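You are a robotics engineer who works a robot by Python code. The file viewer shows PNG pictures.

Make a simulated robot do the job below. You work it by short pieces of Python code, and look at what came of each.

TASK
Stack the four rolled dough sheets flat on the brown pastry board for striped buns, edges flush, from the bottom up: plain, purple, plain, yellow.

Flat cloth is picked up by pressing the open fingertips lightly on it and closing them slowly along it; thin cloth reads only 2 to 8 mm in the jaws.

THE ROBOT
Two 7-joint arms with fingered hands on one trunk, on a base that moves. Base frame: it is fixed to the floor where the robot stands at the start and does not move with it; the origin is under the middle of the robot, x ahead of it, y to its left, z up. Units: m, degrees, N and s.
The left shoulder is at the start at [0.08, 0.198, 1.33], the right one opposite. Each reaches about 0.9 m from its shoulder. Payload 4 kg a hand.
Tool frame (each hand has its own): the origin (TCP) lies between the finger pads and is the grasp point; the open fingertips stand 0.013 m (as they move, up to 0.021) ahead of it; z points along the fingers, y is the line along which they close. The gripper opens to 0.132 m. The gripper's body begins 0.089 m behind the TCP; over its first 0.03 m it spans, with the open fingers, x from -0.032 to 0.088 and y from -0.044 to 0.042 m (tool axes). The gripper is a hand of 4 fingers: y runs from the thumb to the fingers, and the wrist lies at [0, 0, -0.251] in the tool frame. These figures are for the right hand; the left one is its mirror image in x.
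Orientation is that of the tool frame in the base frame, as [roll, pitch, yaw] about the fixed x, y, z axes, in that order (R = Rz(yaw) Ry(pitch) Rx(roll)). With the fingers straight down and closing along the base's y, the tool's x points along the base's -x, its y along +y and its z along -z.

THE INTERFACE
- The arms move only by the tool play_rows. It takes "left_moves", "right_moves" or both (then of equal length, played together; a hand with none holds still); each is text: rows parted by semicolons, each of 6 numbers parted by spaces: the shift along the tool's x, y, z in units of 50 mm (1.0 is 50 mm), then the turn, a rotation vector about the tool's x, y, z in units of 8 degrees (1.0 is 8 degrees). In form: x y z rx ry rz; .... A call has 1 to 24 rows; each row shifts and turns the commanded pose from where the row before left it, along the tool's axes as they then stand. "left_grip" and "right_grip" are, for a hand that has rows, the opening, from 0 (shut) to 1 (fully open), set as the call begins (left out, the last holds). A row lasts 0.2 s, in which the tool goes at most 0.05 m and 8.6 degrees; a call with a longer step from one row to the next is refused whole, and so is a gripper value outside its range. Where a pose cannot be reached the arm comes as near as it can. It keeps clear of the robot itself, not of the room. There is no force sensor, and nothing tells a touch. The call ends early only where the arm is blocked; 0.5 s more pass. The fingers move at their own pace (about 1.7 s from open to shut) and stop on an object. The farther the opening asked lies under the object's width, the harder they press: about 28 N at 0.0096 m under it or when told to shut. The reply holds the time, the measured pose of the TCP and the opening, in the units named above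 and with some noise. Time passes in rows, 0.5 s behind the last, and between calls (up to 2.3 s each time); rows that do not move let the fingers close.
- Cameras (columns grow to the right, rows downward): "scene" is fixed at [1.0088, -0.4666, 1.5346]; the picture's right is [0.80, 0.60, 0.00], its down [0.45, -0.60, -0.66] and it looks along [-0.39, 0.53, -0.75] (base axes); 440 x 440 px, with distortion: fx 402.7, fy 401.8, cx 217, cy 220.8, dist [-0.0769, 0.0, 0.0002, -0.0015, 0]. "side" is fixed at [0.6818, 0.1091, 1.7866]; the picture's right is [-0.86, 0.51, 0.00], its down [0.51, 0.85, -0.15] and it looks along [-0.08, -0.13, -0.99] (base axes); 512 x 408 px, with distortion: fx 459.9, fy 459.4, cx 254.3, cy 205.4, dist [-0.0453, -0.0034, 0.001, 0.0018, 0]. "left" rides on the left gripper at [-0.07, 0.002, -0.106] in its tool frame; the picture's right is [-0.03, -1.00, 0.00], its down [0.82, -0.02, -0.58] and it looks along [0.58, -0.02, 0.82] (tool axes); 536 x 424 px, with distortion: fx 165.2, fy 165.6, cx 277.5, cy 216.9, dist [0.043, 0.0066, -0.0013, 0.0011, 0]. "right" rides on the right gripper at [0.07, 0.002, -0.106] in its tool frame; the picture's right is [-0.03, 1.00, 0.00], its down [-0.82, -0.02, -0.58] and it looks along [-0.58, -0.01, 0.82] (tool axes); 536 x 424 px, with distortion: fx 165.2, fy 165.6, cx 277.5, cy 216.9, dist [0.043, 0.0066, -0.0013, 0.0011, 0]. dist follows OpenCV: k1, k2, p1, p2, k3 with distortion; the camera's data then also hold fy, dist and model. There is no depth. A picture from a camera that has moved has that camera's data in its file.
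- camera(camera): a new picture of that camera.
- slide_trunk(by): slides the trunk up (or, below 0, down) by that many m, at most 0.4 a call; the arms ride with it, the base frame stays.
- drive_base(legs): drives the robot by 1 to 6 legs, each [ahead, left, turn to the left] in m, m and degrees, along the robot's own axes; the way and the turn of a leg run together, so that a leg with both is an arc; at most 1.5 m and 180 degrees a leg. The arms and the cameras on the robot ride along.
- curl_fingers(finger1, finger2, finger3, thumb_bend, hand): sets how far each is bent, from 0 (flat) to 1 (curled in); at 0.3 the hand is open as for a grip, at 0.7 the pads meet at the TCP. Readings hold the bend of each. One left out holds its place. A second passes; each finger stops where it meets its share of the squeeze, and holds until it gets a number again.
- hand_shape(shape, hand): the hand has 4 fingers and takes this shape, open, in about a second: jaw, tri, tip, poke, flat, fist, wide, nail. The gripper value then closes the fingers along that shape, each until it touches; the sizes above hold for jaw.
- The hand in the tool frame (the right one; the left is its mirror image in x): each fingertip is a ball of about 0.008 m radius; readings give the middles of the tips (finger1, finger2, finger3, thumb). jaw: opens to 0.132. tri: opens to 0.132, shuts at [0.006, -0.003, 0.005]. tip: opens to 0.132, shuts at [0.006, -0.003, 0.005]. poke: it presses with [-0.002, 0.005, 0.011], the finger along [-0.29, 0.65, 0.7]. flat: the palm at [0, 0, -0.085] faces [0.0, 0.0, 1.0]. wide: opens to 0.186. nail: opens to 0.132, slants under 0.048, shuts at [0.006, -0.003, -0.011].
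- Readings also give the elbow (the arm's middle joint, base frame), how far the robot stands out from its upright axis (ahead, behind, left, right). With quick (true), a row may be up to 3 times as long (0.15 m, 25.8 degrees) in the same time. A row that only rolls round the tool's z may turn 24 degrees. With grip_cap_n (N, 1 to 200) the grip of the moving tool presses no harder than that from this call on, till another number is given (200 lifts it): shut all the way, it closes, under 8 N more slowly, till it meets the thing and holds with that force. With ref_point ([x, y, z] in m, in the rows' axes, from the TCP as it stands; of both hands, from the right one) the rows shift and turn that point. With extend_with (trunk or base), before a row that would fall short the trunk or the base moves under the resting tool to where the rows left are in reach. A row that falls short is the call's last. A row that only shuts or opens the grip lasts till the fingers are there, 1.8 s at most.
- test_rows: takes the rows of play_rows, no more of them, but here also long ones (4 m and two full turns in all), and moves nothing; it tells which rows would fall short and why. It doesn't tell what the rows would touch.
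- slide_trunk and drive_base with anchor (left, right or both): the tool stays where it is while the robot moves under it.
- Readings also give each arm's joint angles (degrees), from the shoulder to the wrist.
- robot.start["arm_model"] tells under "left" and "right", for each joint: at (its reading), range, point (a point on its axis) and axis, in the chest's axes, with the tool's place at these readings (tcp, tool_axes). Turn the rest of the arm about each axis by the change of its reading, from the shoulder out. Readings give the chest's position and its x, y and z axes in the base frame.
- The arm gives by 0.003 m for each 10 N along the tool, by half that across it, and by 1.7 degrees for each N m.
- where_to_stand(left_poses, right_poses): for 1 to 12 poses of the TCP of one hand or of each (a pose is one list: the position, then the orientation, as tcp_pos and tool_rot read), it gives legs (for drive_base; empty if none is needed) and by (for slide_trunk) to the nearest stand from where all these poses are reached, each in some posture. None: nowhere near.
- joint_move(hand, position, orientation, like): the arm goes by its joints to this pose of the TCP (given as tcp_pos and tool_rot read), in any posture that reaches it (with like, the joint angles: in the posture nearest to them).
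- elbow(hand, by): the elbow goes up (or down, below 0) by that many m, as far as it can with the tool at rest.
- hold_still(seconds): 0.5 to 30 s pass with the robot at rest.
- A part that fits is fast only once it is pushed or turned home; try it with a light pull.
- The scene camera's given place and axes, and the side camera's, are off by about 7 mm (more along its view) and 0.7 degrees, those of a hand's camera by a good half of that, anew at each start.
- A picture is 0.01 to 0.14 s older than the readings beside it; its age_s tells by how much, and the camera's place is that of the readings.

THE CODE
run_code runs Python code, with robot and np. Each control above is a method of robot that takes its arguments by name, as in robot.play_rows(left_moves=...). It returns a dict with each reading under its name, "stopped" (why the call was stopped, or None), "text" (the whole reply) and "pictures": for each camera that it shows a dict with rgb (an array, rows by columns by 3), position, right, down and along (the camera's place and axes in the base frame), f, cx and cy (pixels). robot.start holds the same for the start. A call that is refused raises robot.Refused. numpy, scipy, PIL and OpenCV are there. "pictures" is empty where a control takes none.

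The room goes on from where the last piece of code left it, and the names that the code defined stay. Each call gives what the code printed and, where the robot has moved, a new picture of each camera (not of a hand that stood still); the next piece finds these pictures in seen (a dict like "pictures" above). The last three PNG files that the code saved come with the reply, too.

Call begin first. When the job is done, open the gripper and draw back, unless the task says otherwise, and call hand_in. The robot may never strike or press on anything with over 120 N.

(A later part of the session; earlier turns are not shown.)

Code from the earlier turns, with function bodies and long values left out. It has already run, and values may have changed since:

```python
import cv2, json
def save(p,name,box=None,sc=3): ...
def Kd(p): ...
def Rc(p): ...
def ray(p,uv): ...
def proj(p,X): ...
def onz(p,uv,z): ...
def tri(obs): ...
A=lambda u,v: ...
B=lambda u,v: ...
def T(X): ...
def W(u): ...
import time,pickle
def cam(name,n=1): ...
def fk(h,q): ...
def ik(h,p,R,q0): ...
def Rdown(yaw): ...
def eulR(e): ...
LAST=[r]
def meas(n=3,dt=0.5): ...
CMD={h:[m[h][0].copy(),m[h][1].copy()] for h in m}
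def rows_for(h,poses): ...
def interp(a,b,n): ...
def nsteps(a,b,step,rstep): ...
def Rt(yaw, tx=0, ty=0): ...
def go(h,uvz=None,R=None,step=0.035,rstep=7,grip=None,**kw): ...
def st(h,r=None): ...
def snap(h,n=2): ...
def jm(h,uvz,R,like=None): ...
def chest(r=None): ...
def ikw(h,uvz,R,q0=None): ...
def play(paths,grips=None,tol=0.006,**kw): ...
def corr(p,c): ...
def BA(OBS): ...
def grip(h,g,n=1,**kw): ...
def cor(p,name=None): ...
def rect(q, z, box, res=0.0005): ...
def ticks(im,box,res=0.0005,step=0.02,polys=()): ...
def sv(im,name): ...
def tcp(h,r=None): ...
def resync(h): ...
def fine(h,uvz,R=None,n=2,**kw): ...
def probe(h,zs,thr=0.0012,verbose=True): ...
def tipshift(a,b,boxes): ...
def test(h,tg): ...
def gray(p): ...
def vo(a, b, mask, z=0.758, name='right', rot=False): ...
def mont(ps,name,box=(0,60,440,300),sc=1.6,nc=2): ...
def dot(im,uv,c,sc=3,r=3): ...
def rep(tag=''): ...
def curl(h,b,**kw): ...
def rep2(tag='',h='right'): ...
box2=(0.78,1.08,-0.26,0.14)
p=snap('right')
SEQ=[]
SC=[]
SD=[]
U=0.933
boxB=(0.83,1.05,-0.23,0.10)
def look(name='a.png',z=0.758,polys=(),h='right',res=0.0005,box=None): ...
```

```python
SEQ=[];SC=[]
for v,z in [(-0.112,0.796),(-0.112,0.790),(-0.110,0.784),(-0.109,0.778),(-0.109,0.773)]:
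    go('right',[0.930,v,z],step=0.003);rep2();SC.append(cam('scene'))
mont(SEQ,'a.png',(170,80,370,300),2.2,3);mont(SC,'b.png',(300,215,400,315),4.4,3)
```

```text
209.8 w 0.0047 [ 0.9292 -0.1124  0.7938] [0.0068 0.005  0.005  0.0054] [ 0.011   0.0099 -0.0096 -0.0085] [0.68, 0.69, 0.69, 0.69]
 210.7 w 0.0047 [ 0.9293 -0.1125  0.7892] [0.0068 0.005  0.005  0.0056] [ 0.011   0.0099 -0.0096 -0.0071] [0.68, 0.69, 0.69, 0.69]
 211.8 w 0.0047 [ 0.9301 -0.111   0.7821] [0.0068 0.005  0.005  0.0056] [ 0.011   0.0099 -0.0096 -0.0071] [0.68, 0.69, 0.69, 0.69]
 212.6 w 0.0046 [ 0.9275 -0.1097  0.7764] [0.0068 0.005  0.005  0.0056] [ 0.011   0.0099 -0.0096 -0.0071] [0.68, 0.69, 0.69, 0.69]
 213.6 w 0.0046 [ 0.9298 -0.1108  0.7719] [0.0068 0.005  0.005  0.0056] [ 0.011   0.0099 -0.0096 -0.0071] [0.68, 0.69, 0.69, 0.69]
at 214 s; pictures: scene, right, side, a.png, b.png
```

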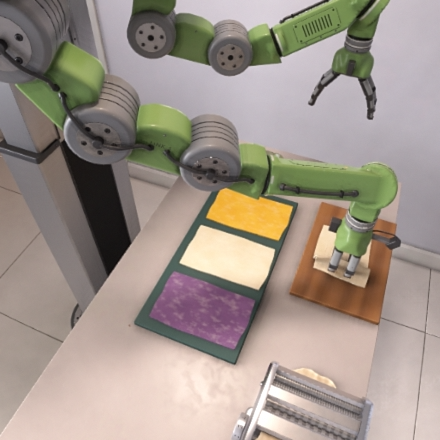

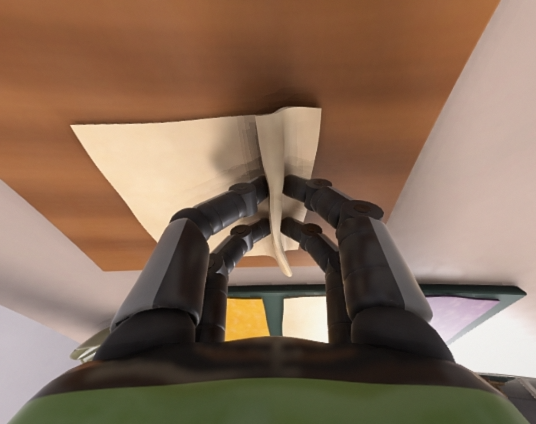

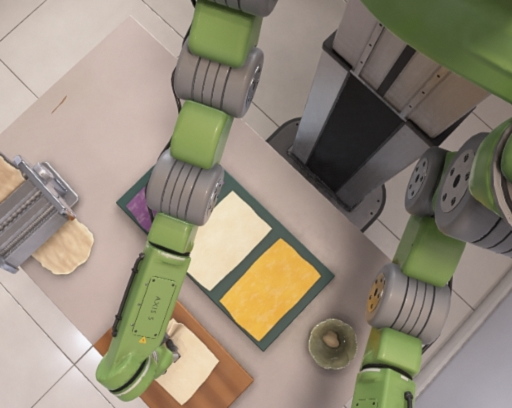

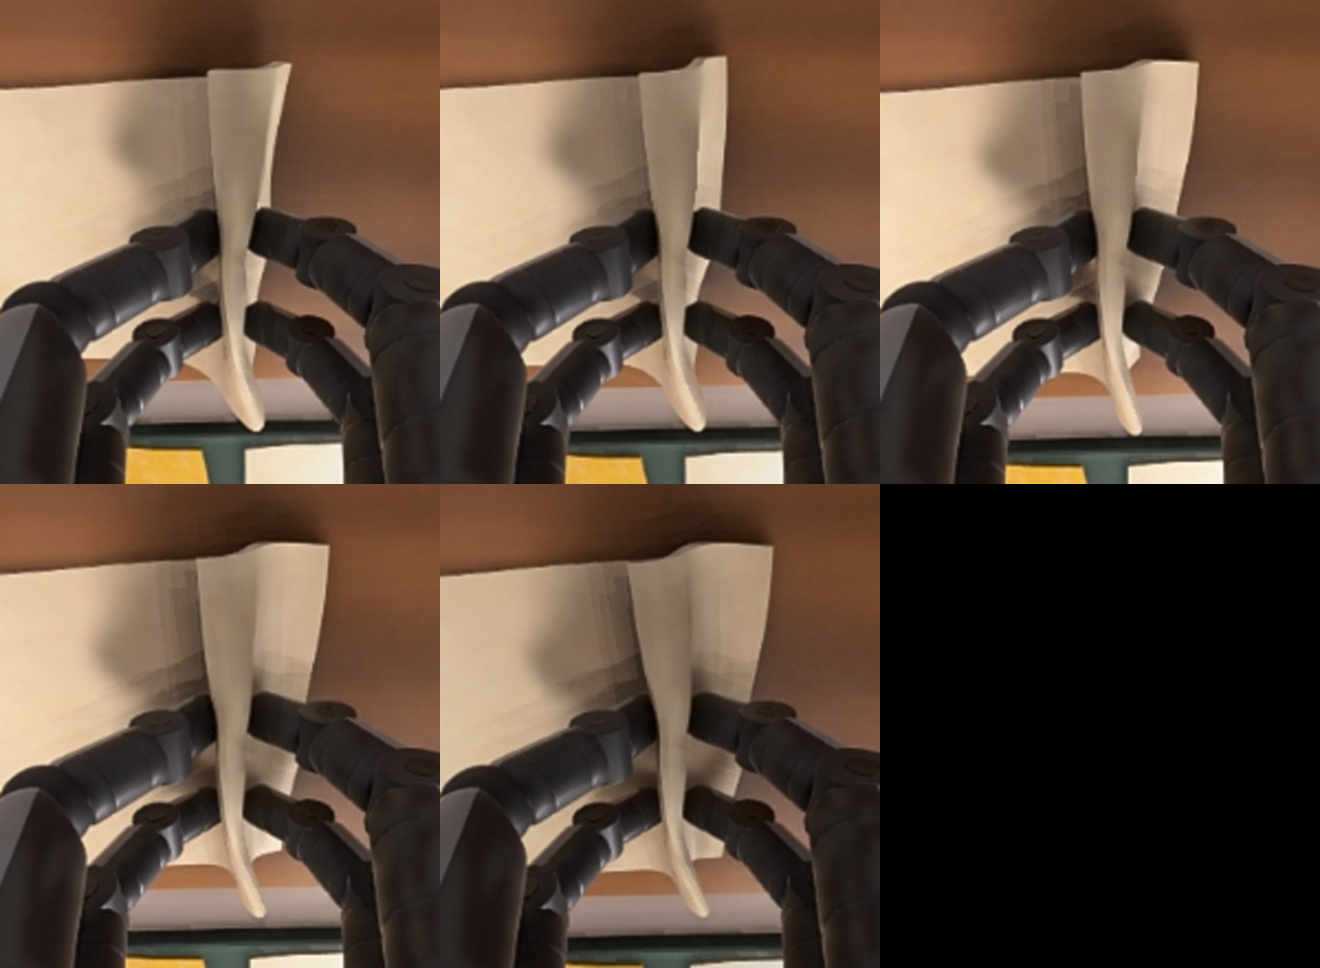

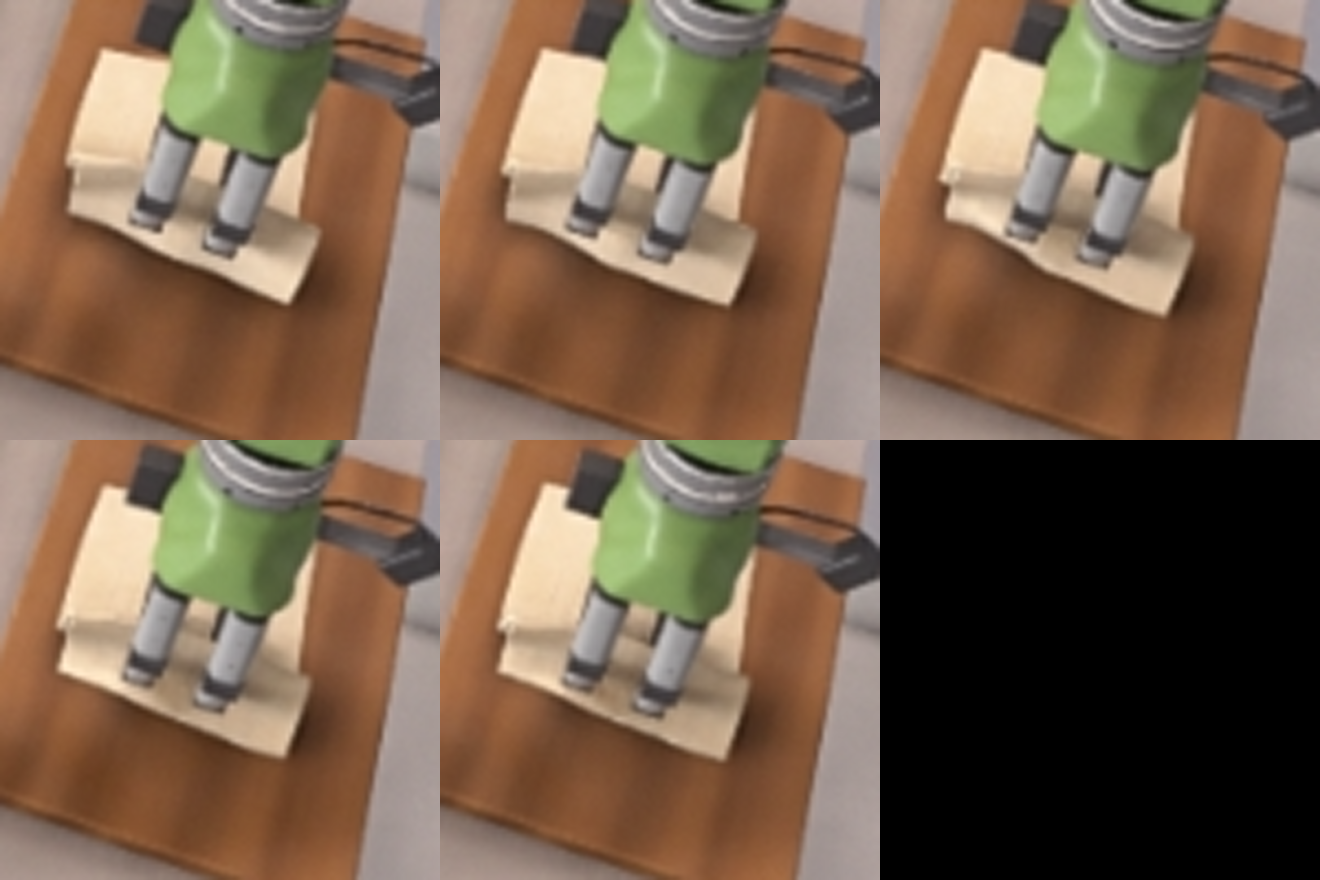

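```python
SEQ=[];SC=[]
go('right',[0.930,-0.109,0.7703],step=0.002);LAST[0]=robot.hold_still(seconds=0.5);rep2()
for b in [0.64,0.59,0.54,0.49]:
    curl('right',0.675,finger1=b,finger2=b);rep2(b);SC.append(cam('scene'))
mont(SEQ,'a.png',(170,80,420,300),1.8,3);mont(SC,'b.png',(300,215,400,315),4.4,2)
```

```text
214.8 w 0.0047 [ 0.9292 -0.1097  0.7718] [0.0068 0.005  0.005  0.0056] [ 0.011   0.0099 -0.0096 -0.0071] [0.68, 0.69, 0.69, 0.69]
0.64 215.7 w 0.0125 [ 0.9298 -0.1091  0.7701] [0.005  0.0054 0.0051 0.004 ] [ 0.0148  0.0151 -0.0121 -0.0125] [0.66, 0.66, 0.68, 0.66]
0.59 216.6 w 0.0211 [ 0.9298 -0.1087  0.7703] [0.0056 0.0056 0.0051 0.005 ] [ 0.0225  0.0225 -0.0121 -0.0129] [0.61, 0.61, 0.68, 0.66]
0.54 217.5 w 0.0301 [ 0.9297 -0.109   0.7701] [0.0044 0.0047 0.0051 0.005 ] [ 0.0323  0.0317 -0.0121 -0.0129] [0.55, 0.56, 0.68, 0.66]
0.49 218.4 w 0.0373 [ 0.9296 -0.1092  0.7705] [0.0052 0.0054 0.0054 0.005 ] [ 0.0387  0.0395 -0.0125 -0.0129] [0.51, 0.5, 0.67, 0.66]
at 218 s; pictures: scene, right, side, a.png, b.png
```

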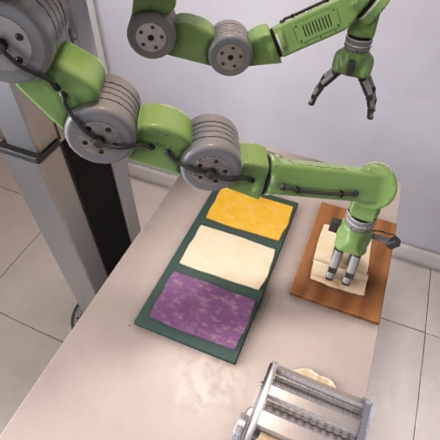

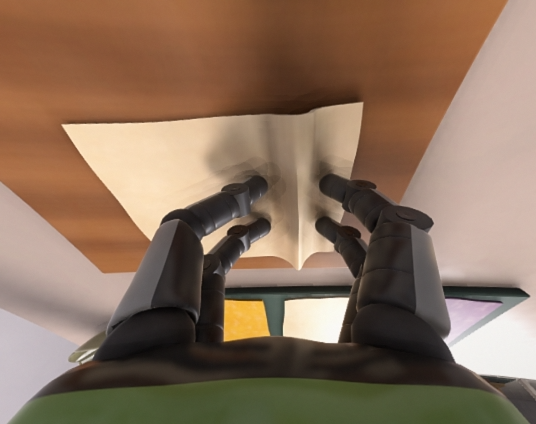

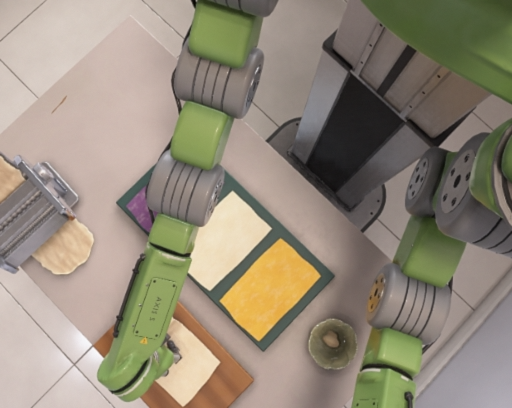

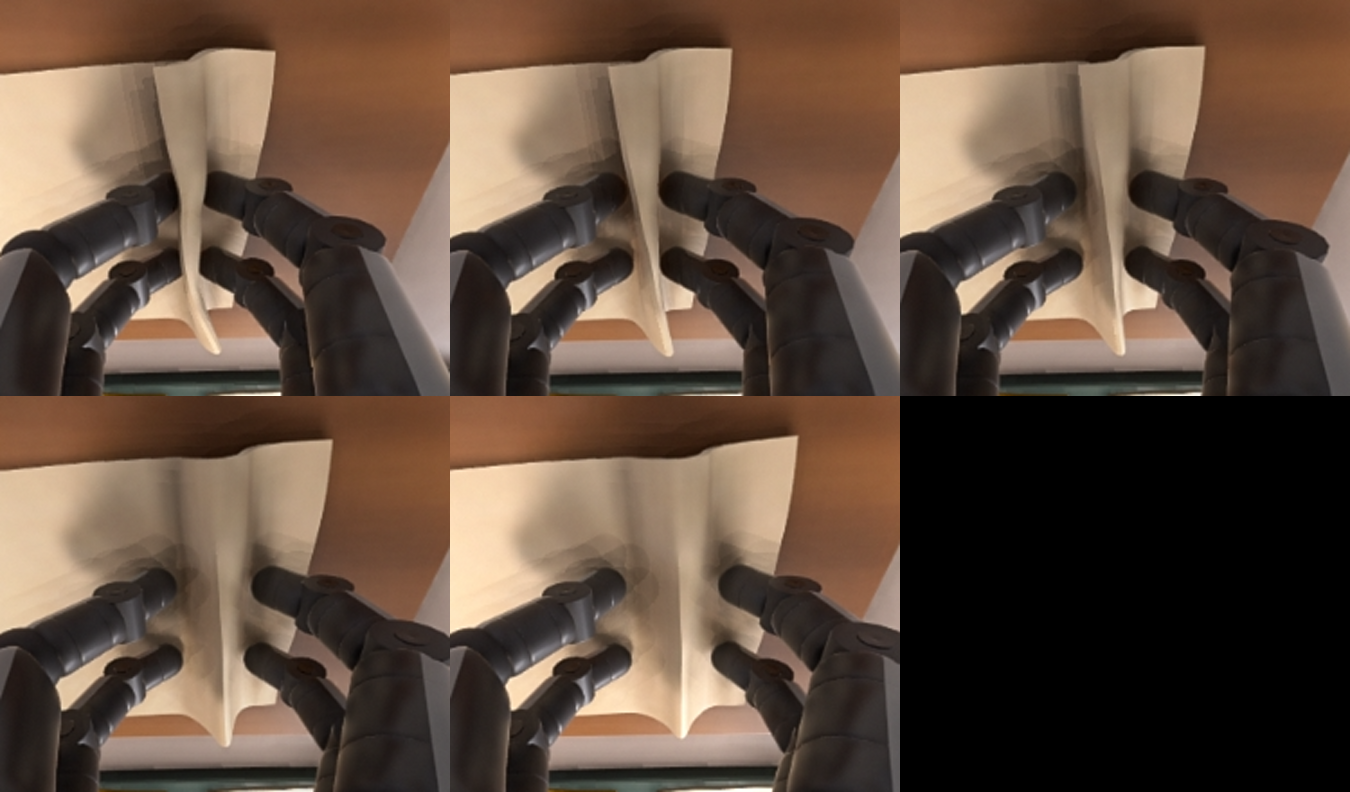

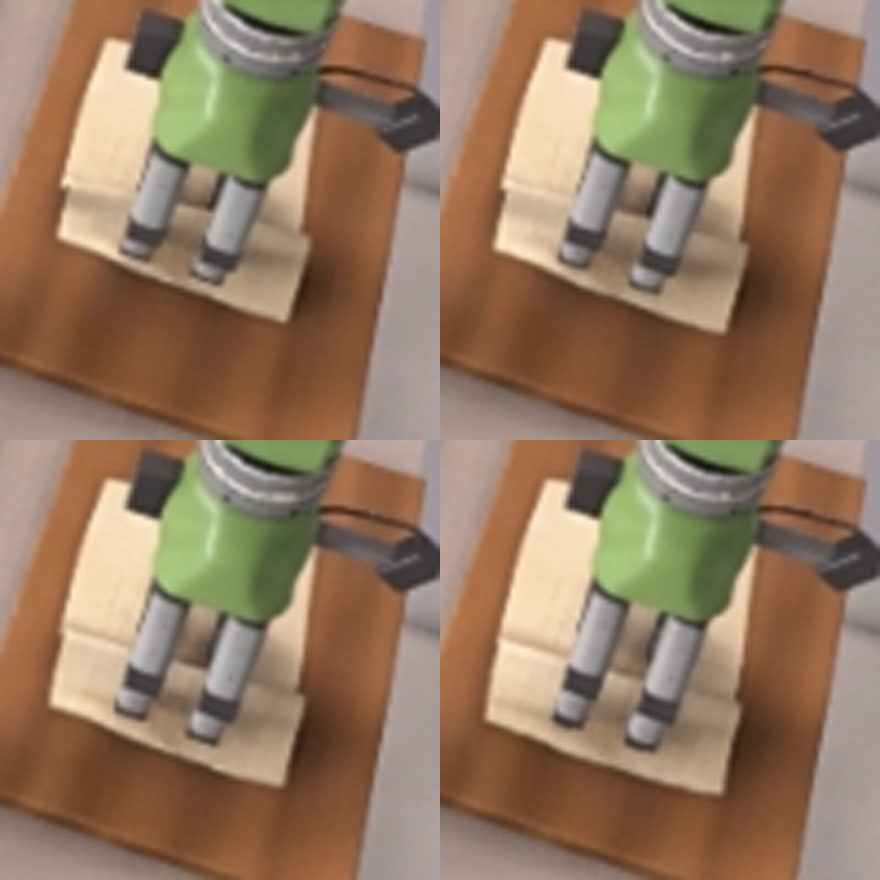

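```python
SEQ=[];SC=[]
for b in [0.44,0.40,0.36,0.33]:
    LAST[0]=robot.curl_fingers(hand='right',finger1=b,finger2=b);rep2(b);SC.append(cam('scene'))
mont(SEQ,'a.png',(40,80,440,300),1.7,2);mont(SC,'b.png',(300,215,400,315),4.4,2)
```

```text
0.44 219.3 w 0.0474 [ 0.9295 -0.1094  0.7704] [0.0044 0.0049 0.0054 0.005 ] [ 0.0486  0.0489 -0.0125 -0.0129] [0.45, 0.45, 0.67, 0.66]
0.4 220.2 w 0.0537 [ 0.9294 -0.1094  0.7703] [0.0066 0.0059 0.0054 0.005 ] [ 0.0563  0.0574 -0.0125 -0.0129] [0.41, 0.41, 0.67, 0.66]
0.36 221.1 w 0.06 [ 0.9293 -0.1094  0.7704] [0.0057 0.0053 0.0054 0.005 ] [ 0.0619  0.0606 -0.0125 -0.0129] [0.37, 0.38, 0.67, 0.66]
0.33 222.0 w 0.0672 [ 0.93   -0.109   0.7693] [0.0047 0.0065 0.0054 0.005 ] [ 0.0694  0.0672 -0.0125 -0.0129] [0.33, 0.34, 0.67, 0.66]
at 222 s; pictures: scene, right, side, a.png, b.png
```

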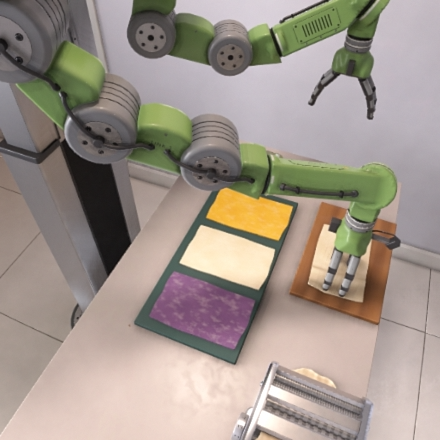

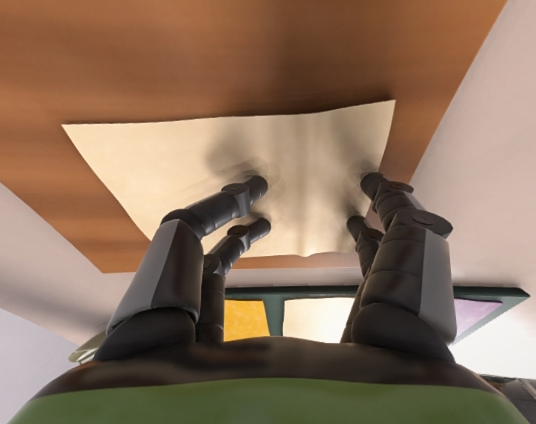

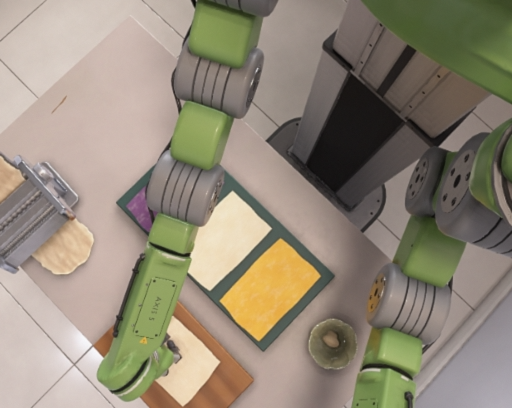

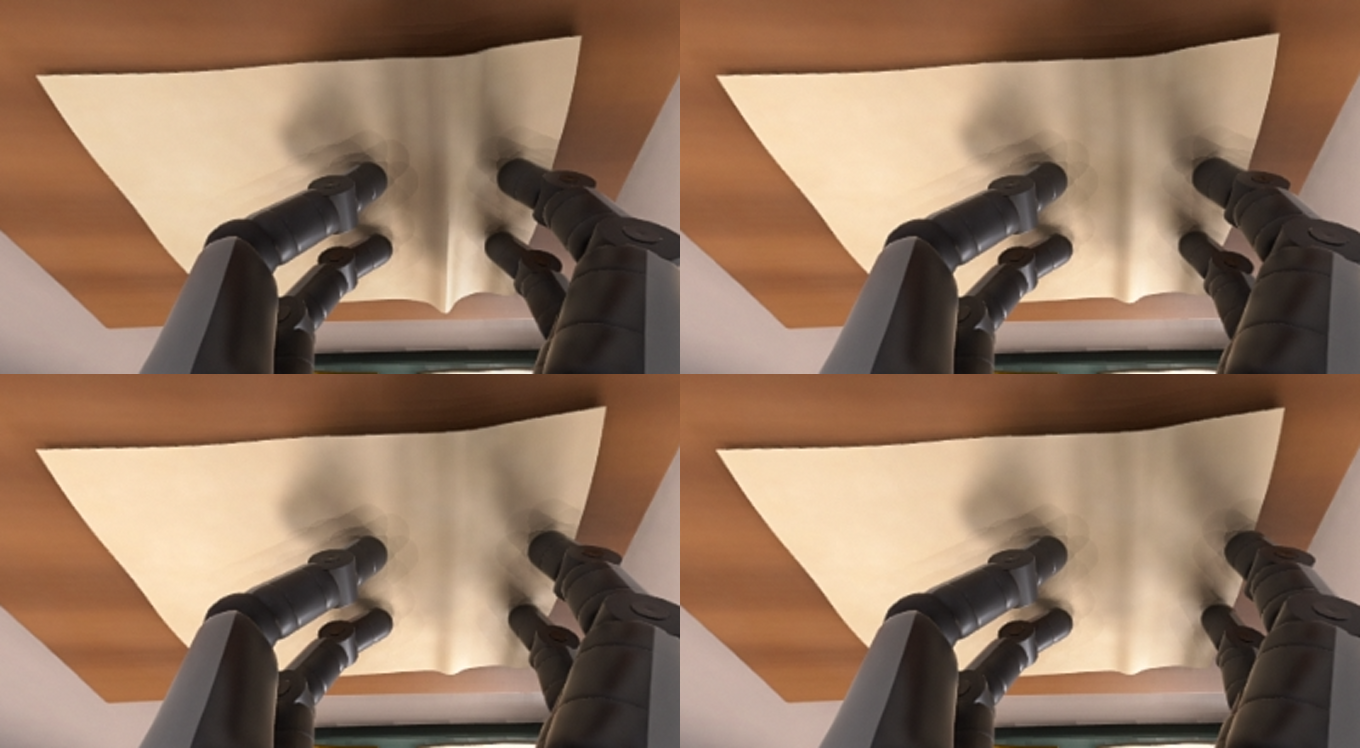

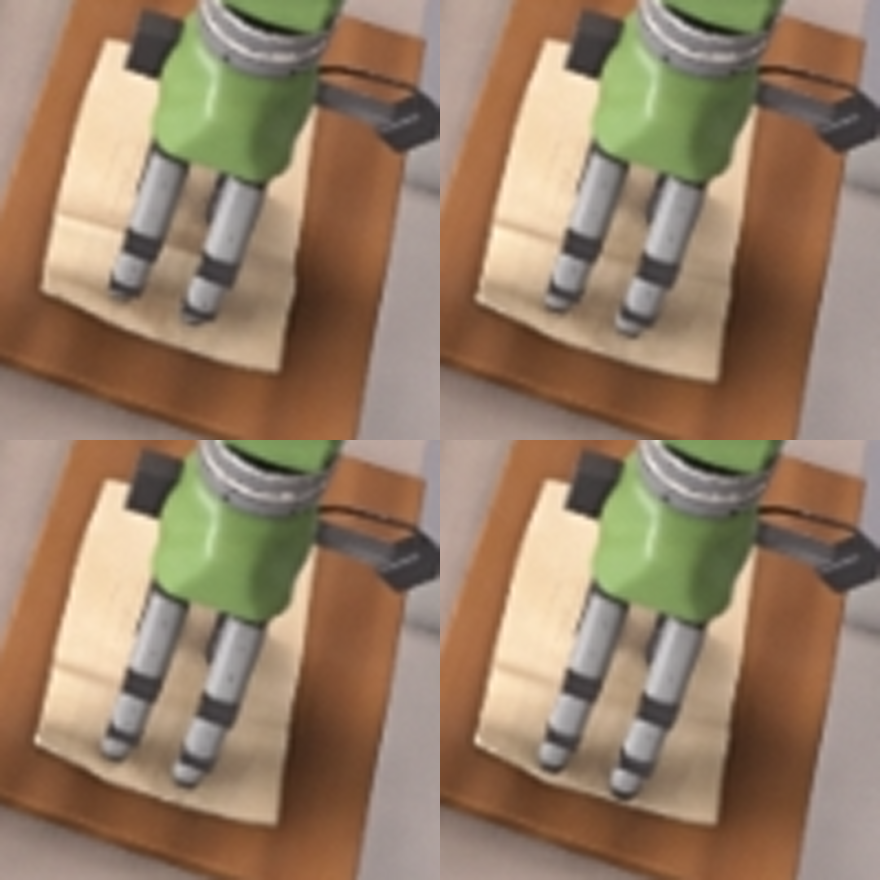

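```python
go('right',[0.930,-0.109,0.785],step=0.003);go('right',[0.930,-0.109,0.80],step=0.01)
go('right',[0.90,-0.085,0.84],step=0.02,grip=1.0);LAST[0]=robot.hold_still(seconds=1)
L=look('a.png')
go('right',[0.80,-0.26,0.90],step=0.03)
L2=look('b.png')
```

```text
at 231 s; pictures: scene, right, side, a.png, b.png
```

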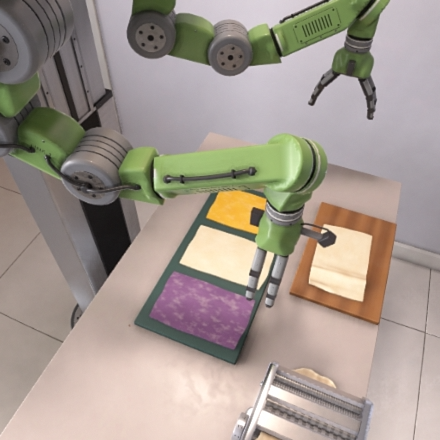

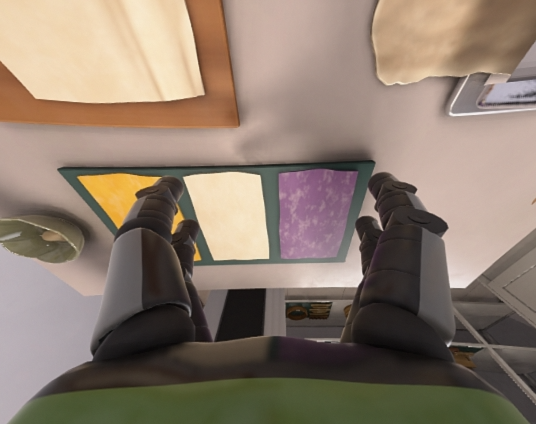

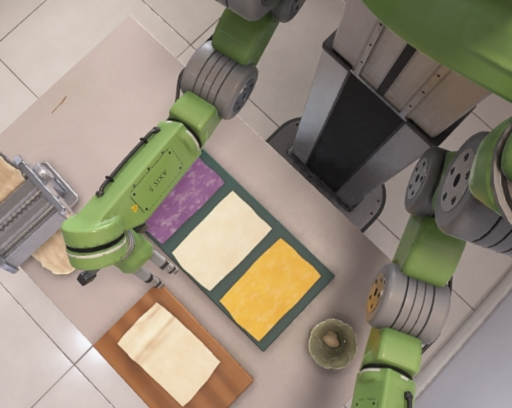

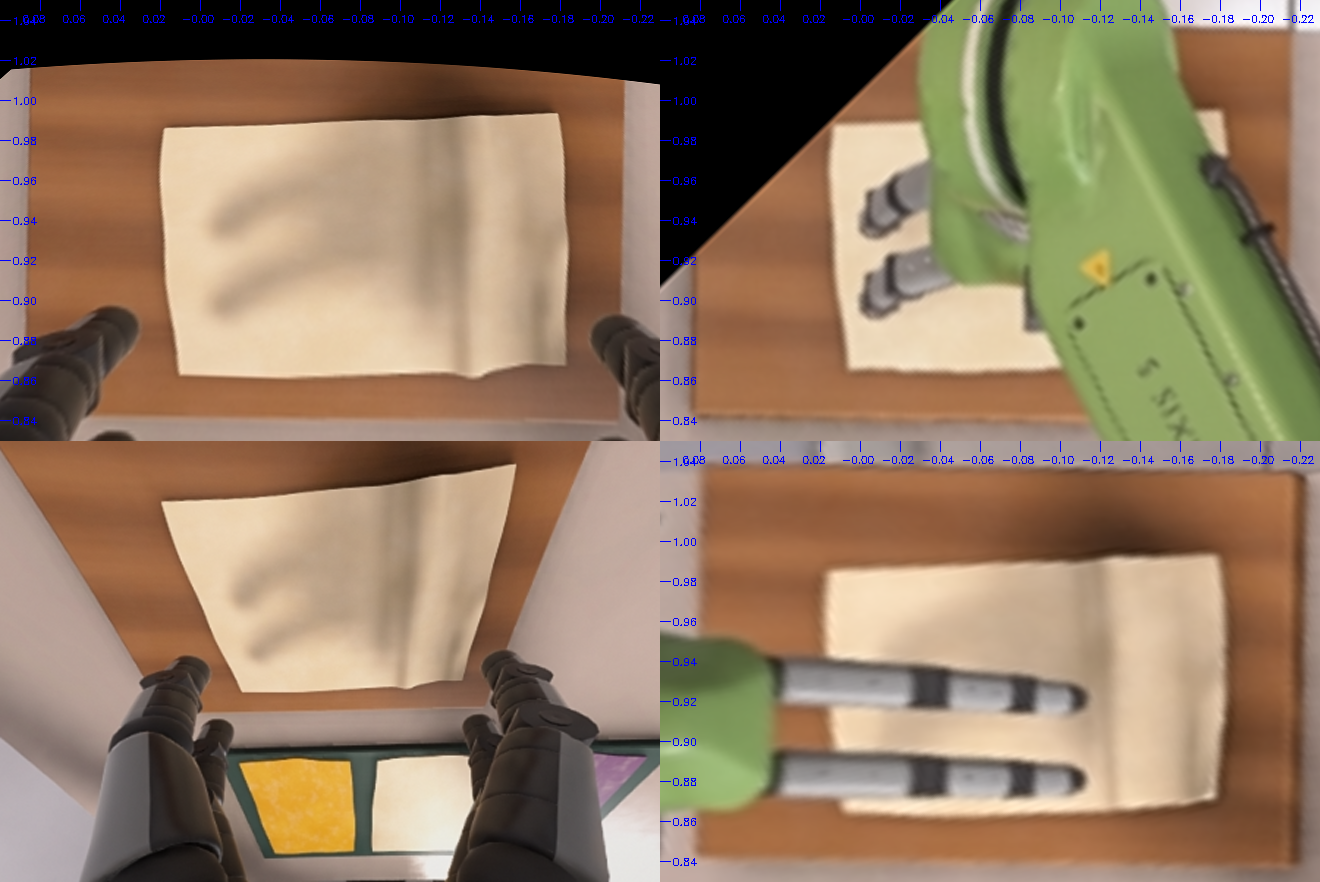

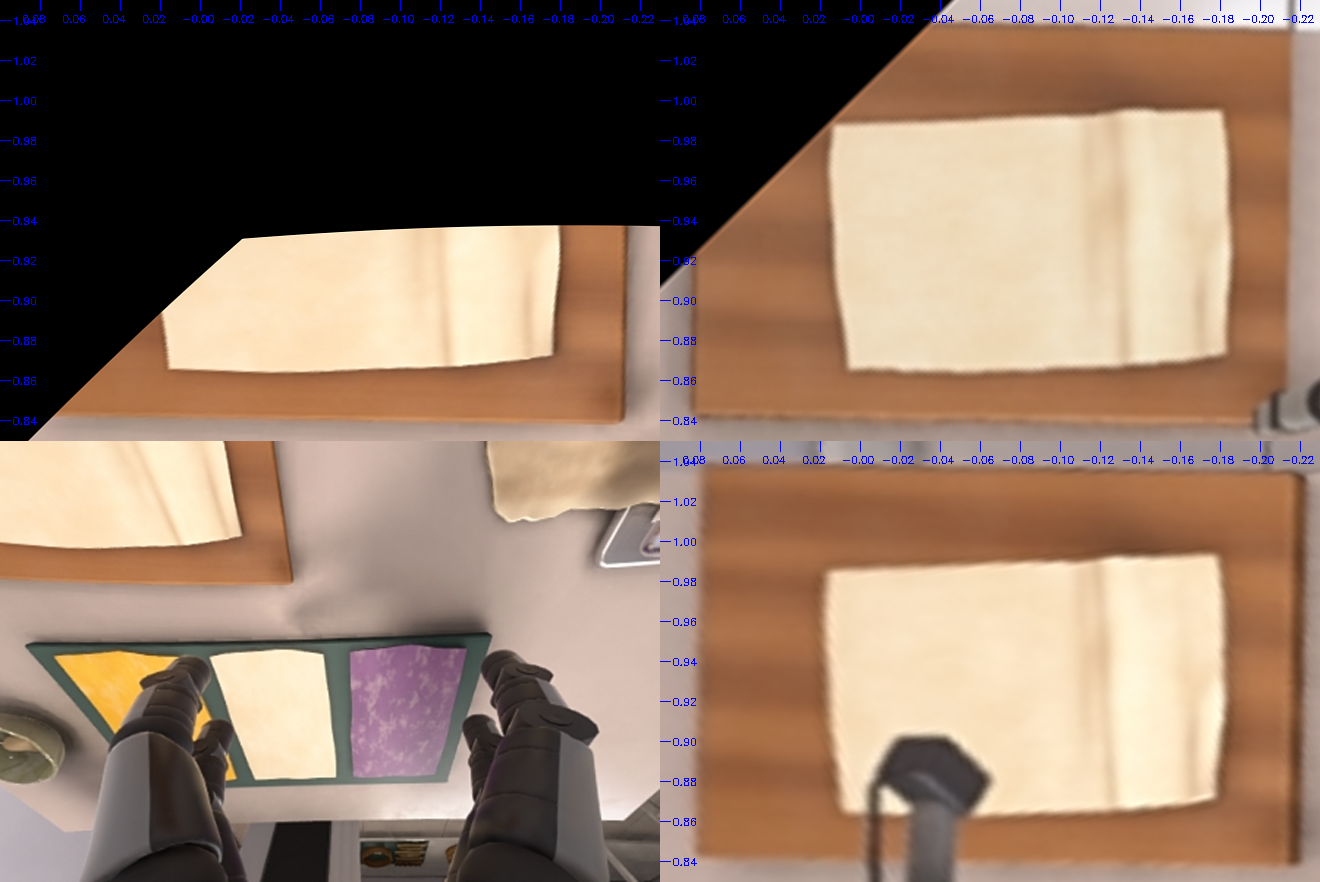

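```python
Rv=Rt(0,0,-40)
print(T(Rv[:,2]),T(W([0.87,-0.10,0.81])+Rv@[0.07,0,-0.106]))
test('right',[([0.80,-0.2,0.90],Rt(90)),([0.82,-0.15,0.90],Rt(0)),([0.87,-0.10,0.86],Rv),([0.87,-0.10,0.81],Rv)])
```

```text
[ 0.6428  0.     -0.766 ] [ 0.7482 -0.1     0.8462]
every row is in reach
right fingertips at the last pose, as now bent (base frame): [[0.838, 0.19, 0.793], [0.865, 0.196, 0.816], [0.902, 0.053, 0.816], [0.875, 0.045, 0.792]]
at 231 s; pictures: scene, side
```

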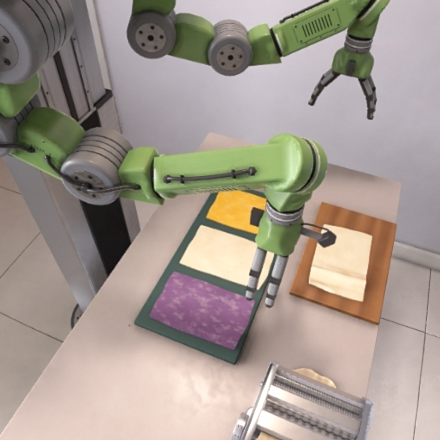

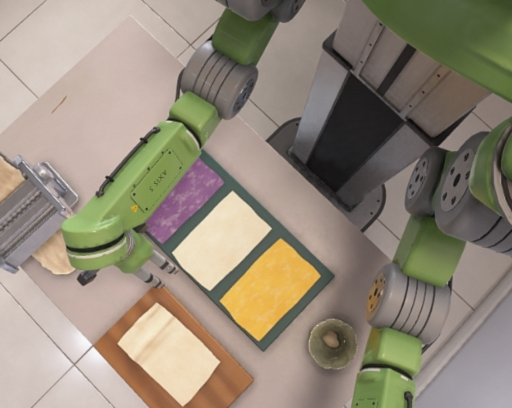

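```python
go('right',[0.82,-0.17,0.90],Rt(90));go('right',[0.84,-0.13,0.90],Rt(0))
Rv=Rt(0,0,-52)
test('right',[([0.885,-0.125,0.87],Rv),([0.885,-0.125,0.82],Rv)])
go('right',[0.885,-0.125,0.87],Rv);st('right');print(T(LAST[0]['right_elbow']))
resync('right');go('right',[0.885,-0.125,0.82],step=0.015);st('right');print(T(LAST[0]['right_elbow']))
G0=snap('right',4);save(G0,'a.png',(80,40,460,260),3.5)
```

```text
every row is in reach
right fingertips at the last pose, as now bent (base frame): [[0.862, 0.17, 0.801], [0.884, 0.175, 0.829], [0.92, 0.032, 0.829], [0.899, 0.025, 0.8]]
right t 239.2 uvz [ 0.8842 -0.1259  0.8674] err mm [-0.8 -0.9 -2.6] rot err [-0.3  0.2  0.2] w 0.1315 q [-40.  -7.   8. 103. 125.  75. 114.]
[ 0.4539 -0.323   0.9927]
right t 240.4 uvz [ 0.8837 -0.1248  0.8205] err mm [-1.3  0.2  0.5] rot err [-0.2  0.1  0.1] w 0.1315 q [-41.  -6.   4.  97. 125.  67. 122.]
[ 0.4506 -0.3245  0.9865]
at 241 s; pictures: scene, right, side, a.png
```

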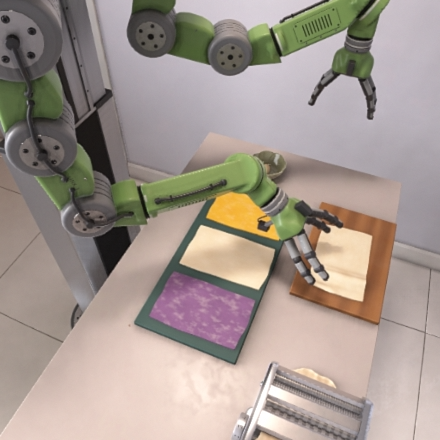

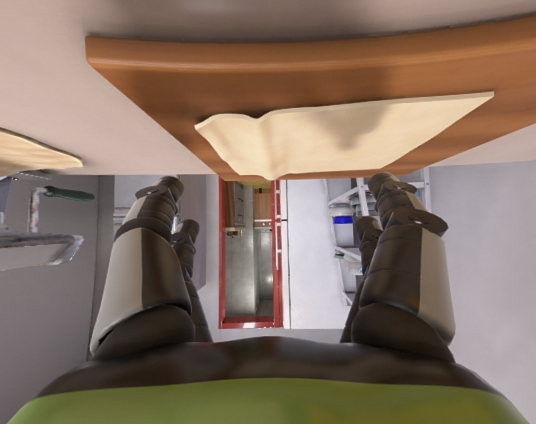

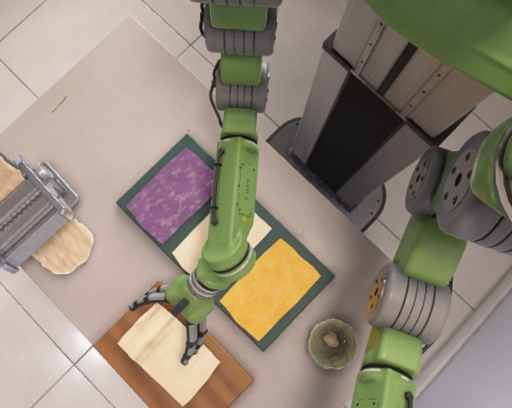

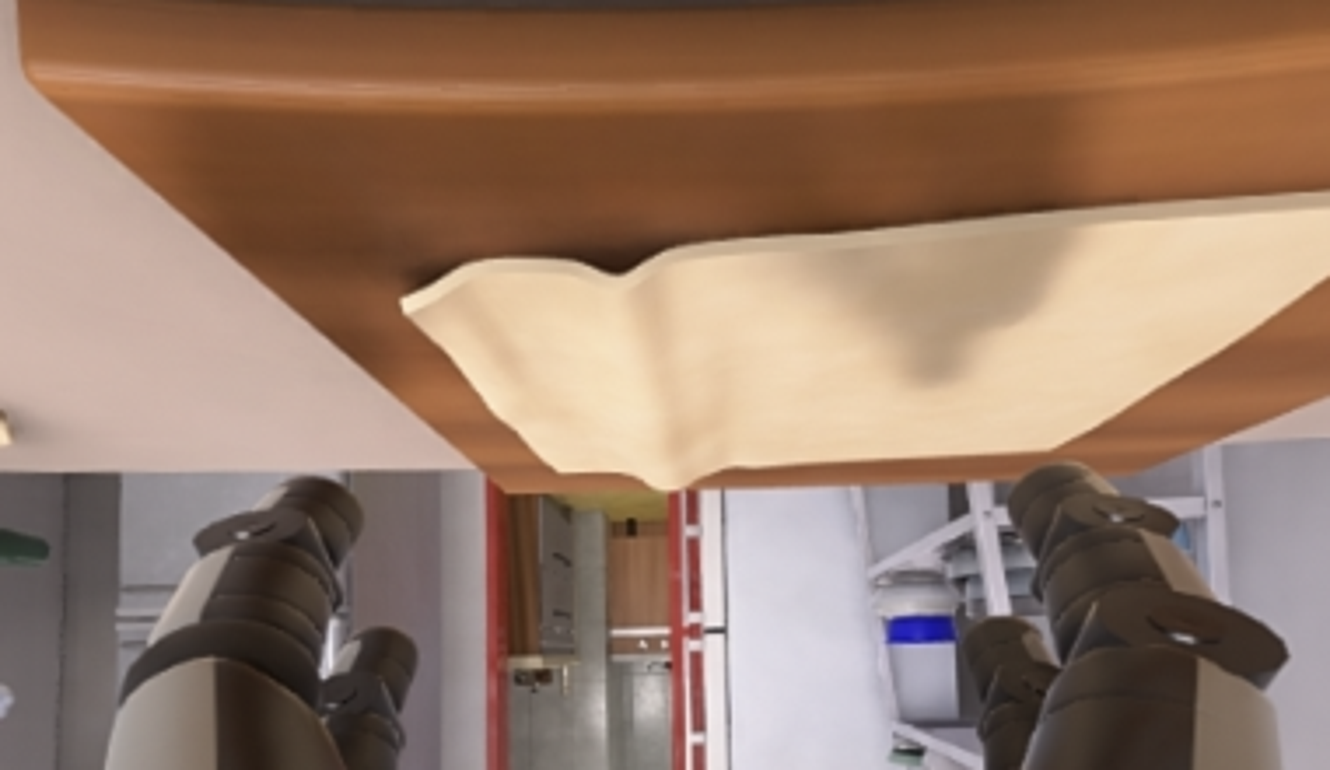

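```python
q=cor(G0)
def onu(q,uv,u):
    r=T(ray(q,uv));c=T(q['position']);return c+r*(u-c[0])/r[0]
print(onu(q,(257,120),0.867),onu(q,(271,179.5),0.995),onu(q,(195,129),0.873),onu(q,(225,118),0.870),onu(q,(300,112),0.865),onu(q,(300,173),0.992))
t0=time.time();robot.hold_still(seconds=30);print(time.time()-t0)
G1=snap('right',4)
mont([G0,G1],'a.png',(170,90,400,195),5.5,1)
```

```text
[ 0.867  -0.1354  0.7622] [ 0.995  -0.133   0.7668] [ 0.873  -0.1808  0.7639] [ 0.87   -0.1582  0.7583] [ 0.865  -0.1062  0.7592] [ 0.992  -0.0909  0.7595]
51.662482023239136
at 272 s; pictures: scene, side, a.png
```

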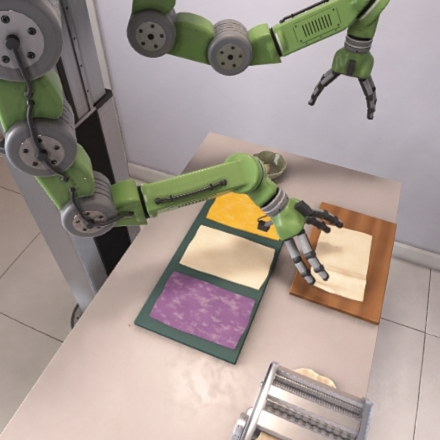

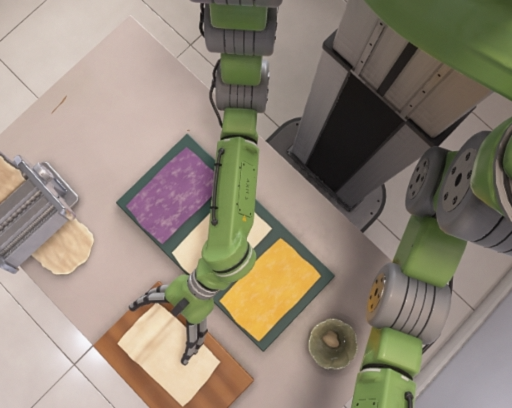

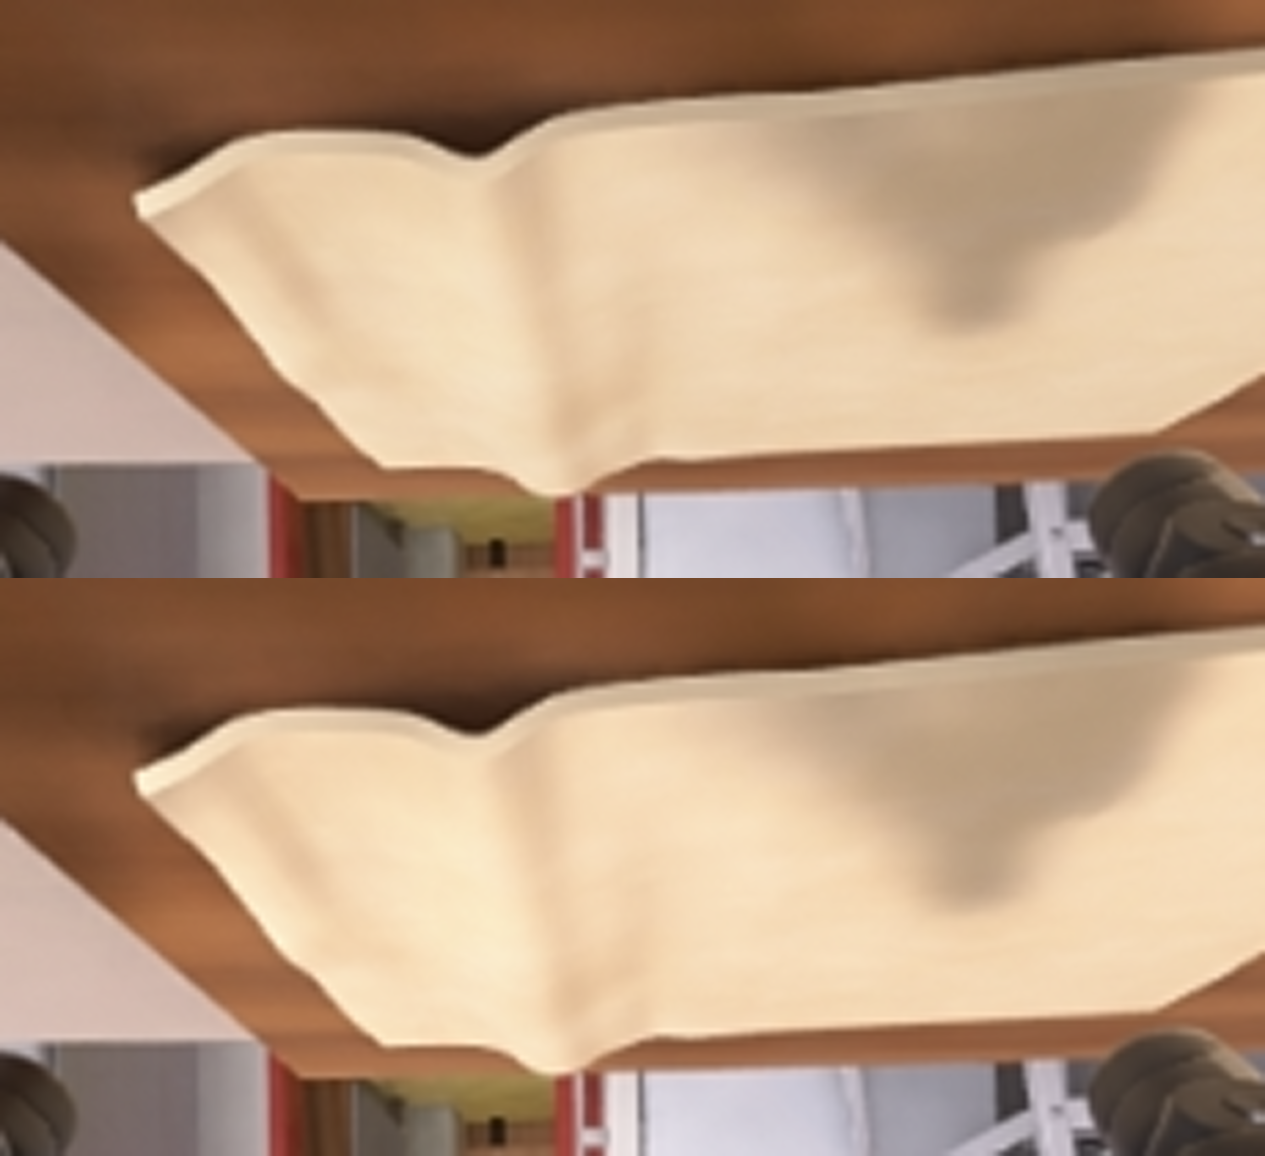

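```python
def settle(h,uvz,R=None,n=3,dz=0.003,step=0.02):
    # come to uvz from above in n small steps, averaging the readings to trim the commanded pose
    uvz=np.array(uvz,float);go(h,uvz+[0,0,dz*n],R,step=step);es=[]
    for k in range(n-1,-1,-1):
        go(h,uvz+[0,0,dz*k],step=0.004);es.append(np.array(LAST[0][h+'_tcp_pos'])-CMD[h][0])
    e=np.mean(es,0);CMD[h][0]=CMD[h][0]+e;go(h,uvz);return T(e)*1000
def graze(name='a.png',v=-0.125):
    go('right',[0.885,v,0.87],Rv,grip=1.0);resync('right');go('right',[0.885,v,0.82],step=0.015)
    g=snap('right',4);GR.append(g);return g
GR=[G0]
go('right',[0.885,-0.125,0.87]);go('right',[0.90,-0.15,0.86],Rt(0),grip=0.08)
print(settle('right',[0.931,-0.152,0.785],Rt(91,0,5)));st('right')
SEQ=[];rep2()
go('right',[0.931,-0.152,0.775],step=0.003);go('right',[0.931,-0.152,0.7709],step=0.0015);LAST[0]=robot.hold_still(seconds=0.5);rep2()
for b in [0.60,0.53,0.46,0.40]:
    curl('right',b);rep2(b)
go('right',[0.931,-0.152,0.785],step=0.003);rep2()
mont([SEQ[i] for i in (0,1,2,3,5,6)],'a.png',(130,90,420,300),1.6,3)
```

```text
[-0.5008  1.8042  0.3   ]
right t 281.2 uvz [ 0.9304 -0.1523  0.7834] err mm [-0.6 -0.3 -1.6] rot err [-0.2  0.2  0. ] w 0.0097 q [-23.  31.  11.  47. 139. 111. -14.]
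 281.2 w 0.0097 [ 0.9304 -0.1523  0.7834] [0.0054 0.0045 0.0051 0.0053] [ 0.0127  0.013  -0.0125 -0.0133] [0.67, 0.67, 0.67, 0.68]
 283.8 w 0.0099 [ 0.931  -0.1526  0.7716] [0.0054 0.0045 0.0051 0.0053] [ 0.0127  0.013  -0.0125 -0.0133] [0.67, 0.67, 0.67, 0.68]
0.6 284.6 w 0.0333 [ 0.9309 -0.1529  0.7716] [0.0055 0.0036 0.0042 0.0052] [ 0.0246  0.0215 -0.0213 -0.0241] [0.6, 0.62, 0.63, 0.6]
0.53 285.5 w 0.057 [ 0.931  -0.1528  0.772 ] [0.0049 0.0053 0.0055 0.0042] [ 0.0359  0.0315 -0.0313 -0.0361] [0.53, 0.55, 0.56, 0.53]
0.46 286.4 w 0.0792 [ 0.9301 -0.1512  0.7727] [0.0057 0.0051 0.0058 0.0056] [ 0.0473  0.0425 -0.0419 -0.047 ] [0.46, 0.49, 0.49, 0.47]
0.4 287.3 w 0.0995 [ 0.9297 -0.1515  0.7727] [0.0045 0.0063 0.006  0.0055] [ 0.0562  0.0526 -0.052  -0.0573] [0.4, 0.43, 0.43, 0.41]
 288.7 w 0.0993 [ 0.9314 -0.1529  0.7853] [0.0045 0.0058 0.0061 0.0055] [ 0.0562  0.0575 -0.0574 -0.0573] [0.4, 0.4, 0.4, 0.41]
at 289 s; pictures: scene, right, side, a.png
```

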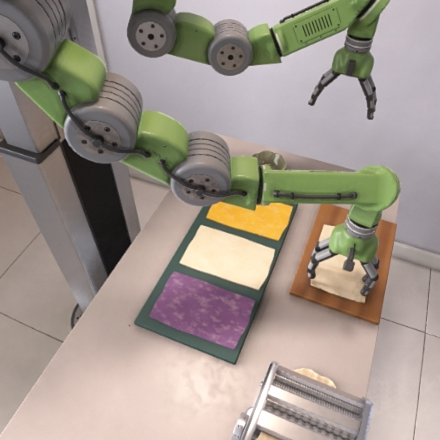

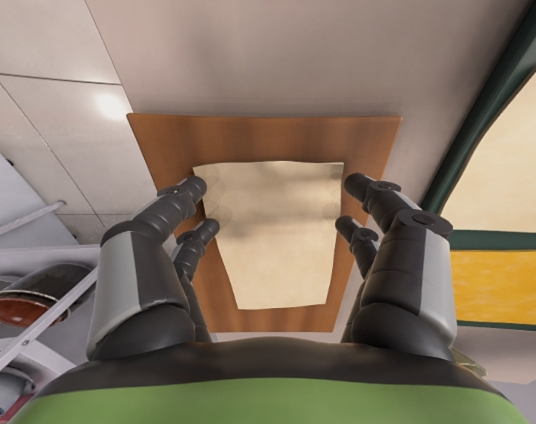

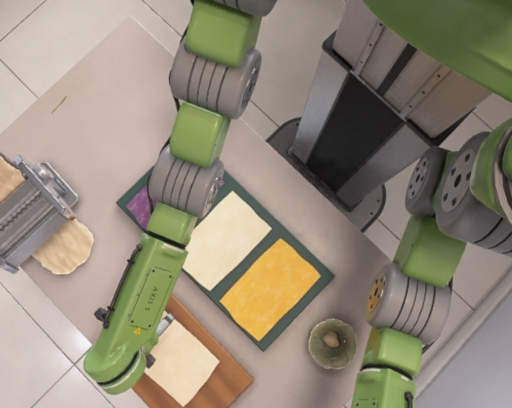

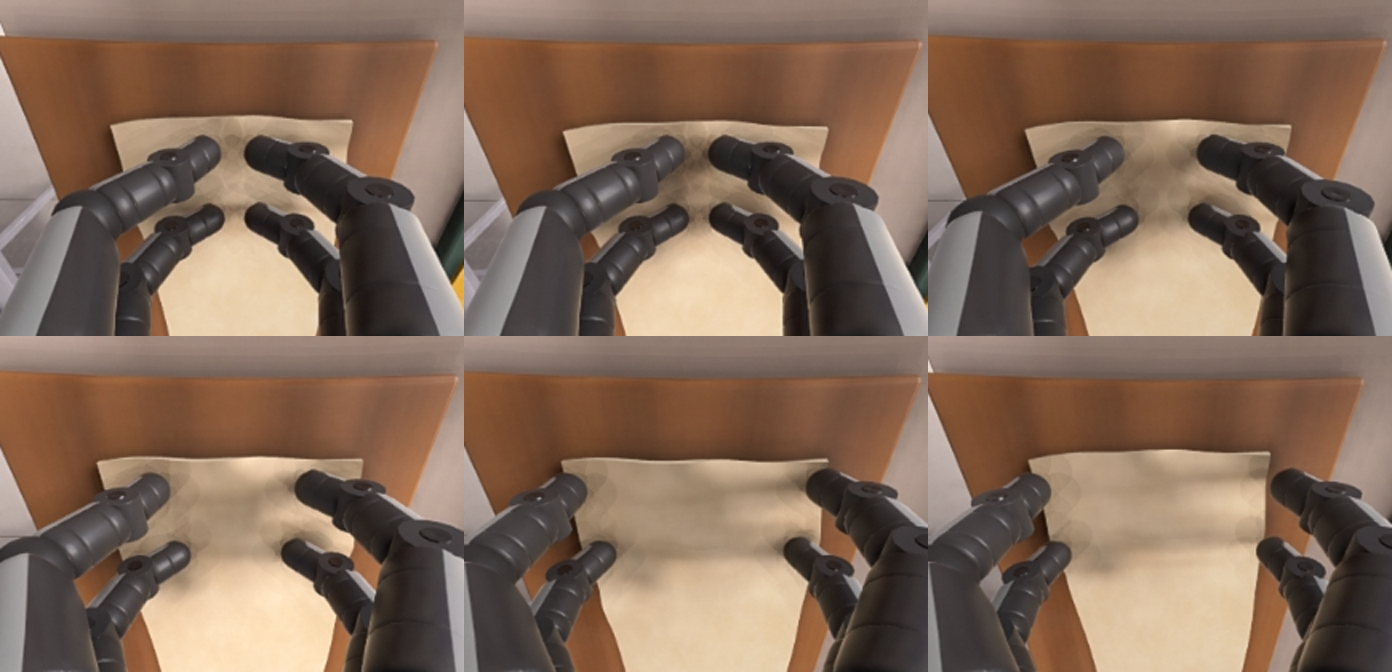

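```python
go('right',[0.92,-0.15,0.85],grip=1.0);go('right',[0.90,-0.13,0.87],Rt(0))
g=graze();mont([G0,g],'a.png',(170,90,400,195),5.5,1)
sd=cam('side',3);sc=cam('scene',3)
sv(np.hstack([ticks(rect(cor(L2[1],'side'),0.758,boxB),boxB),ticks(rect(cor(sd,'side'),0.758,boxB),boxB)]),'b.png')
```

```text
at 297 s; pictures: scene, right, side, a.png, b.png
```

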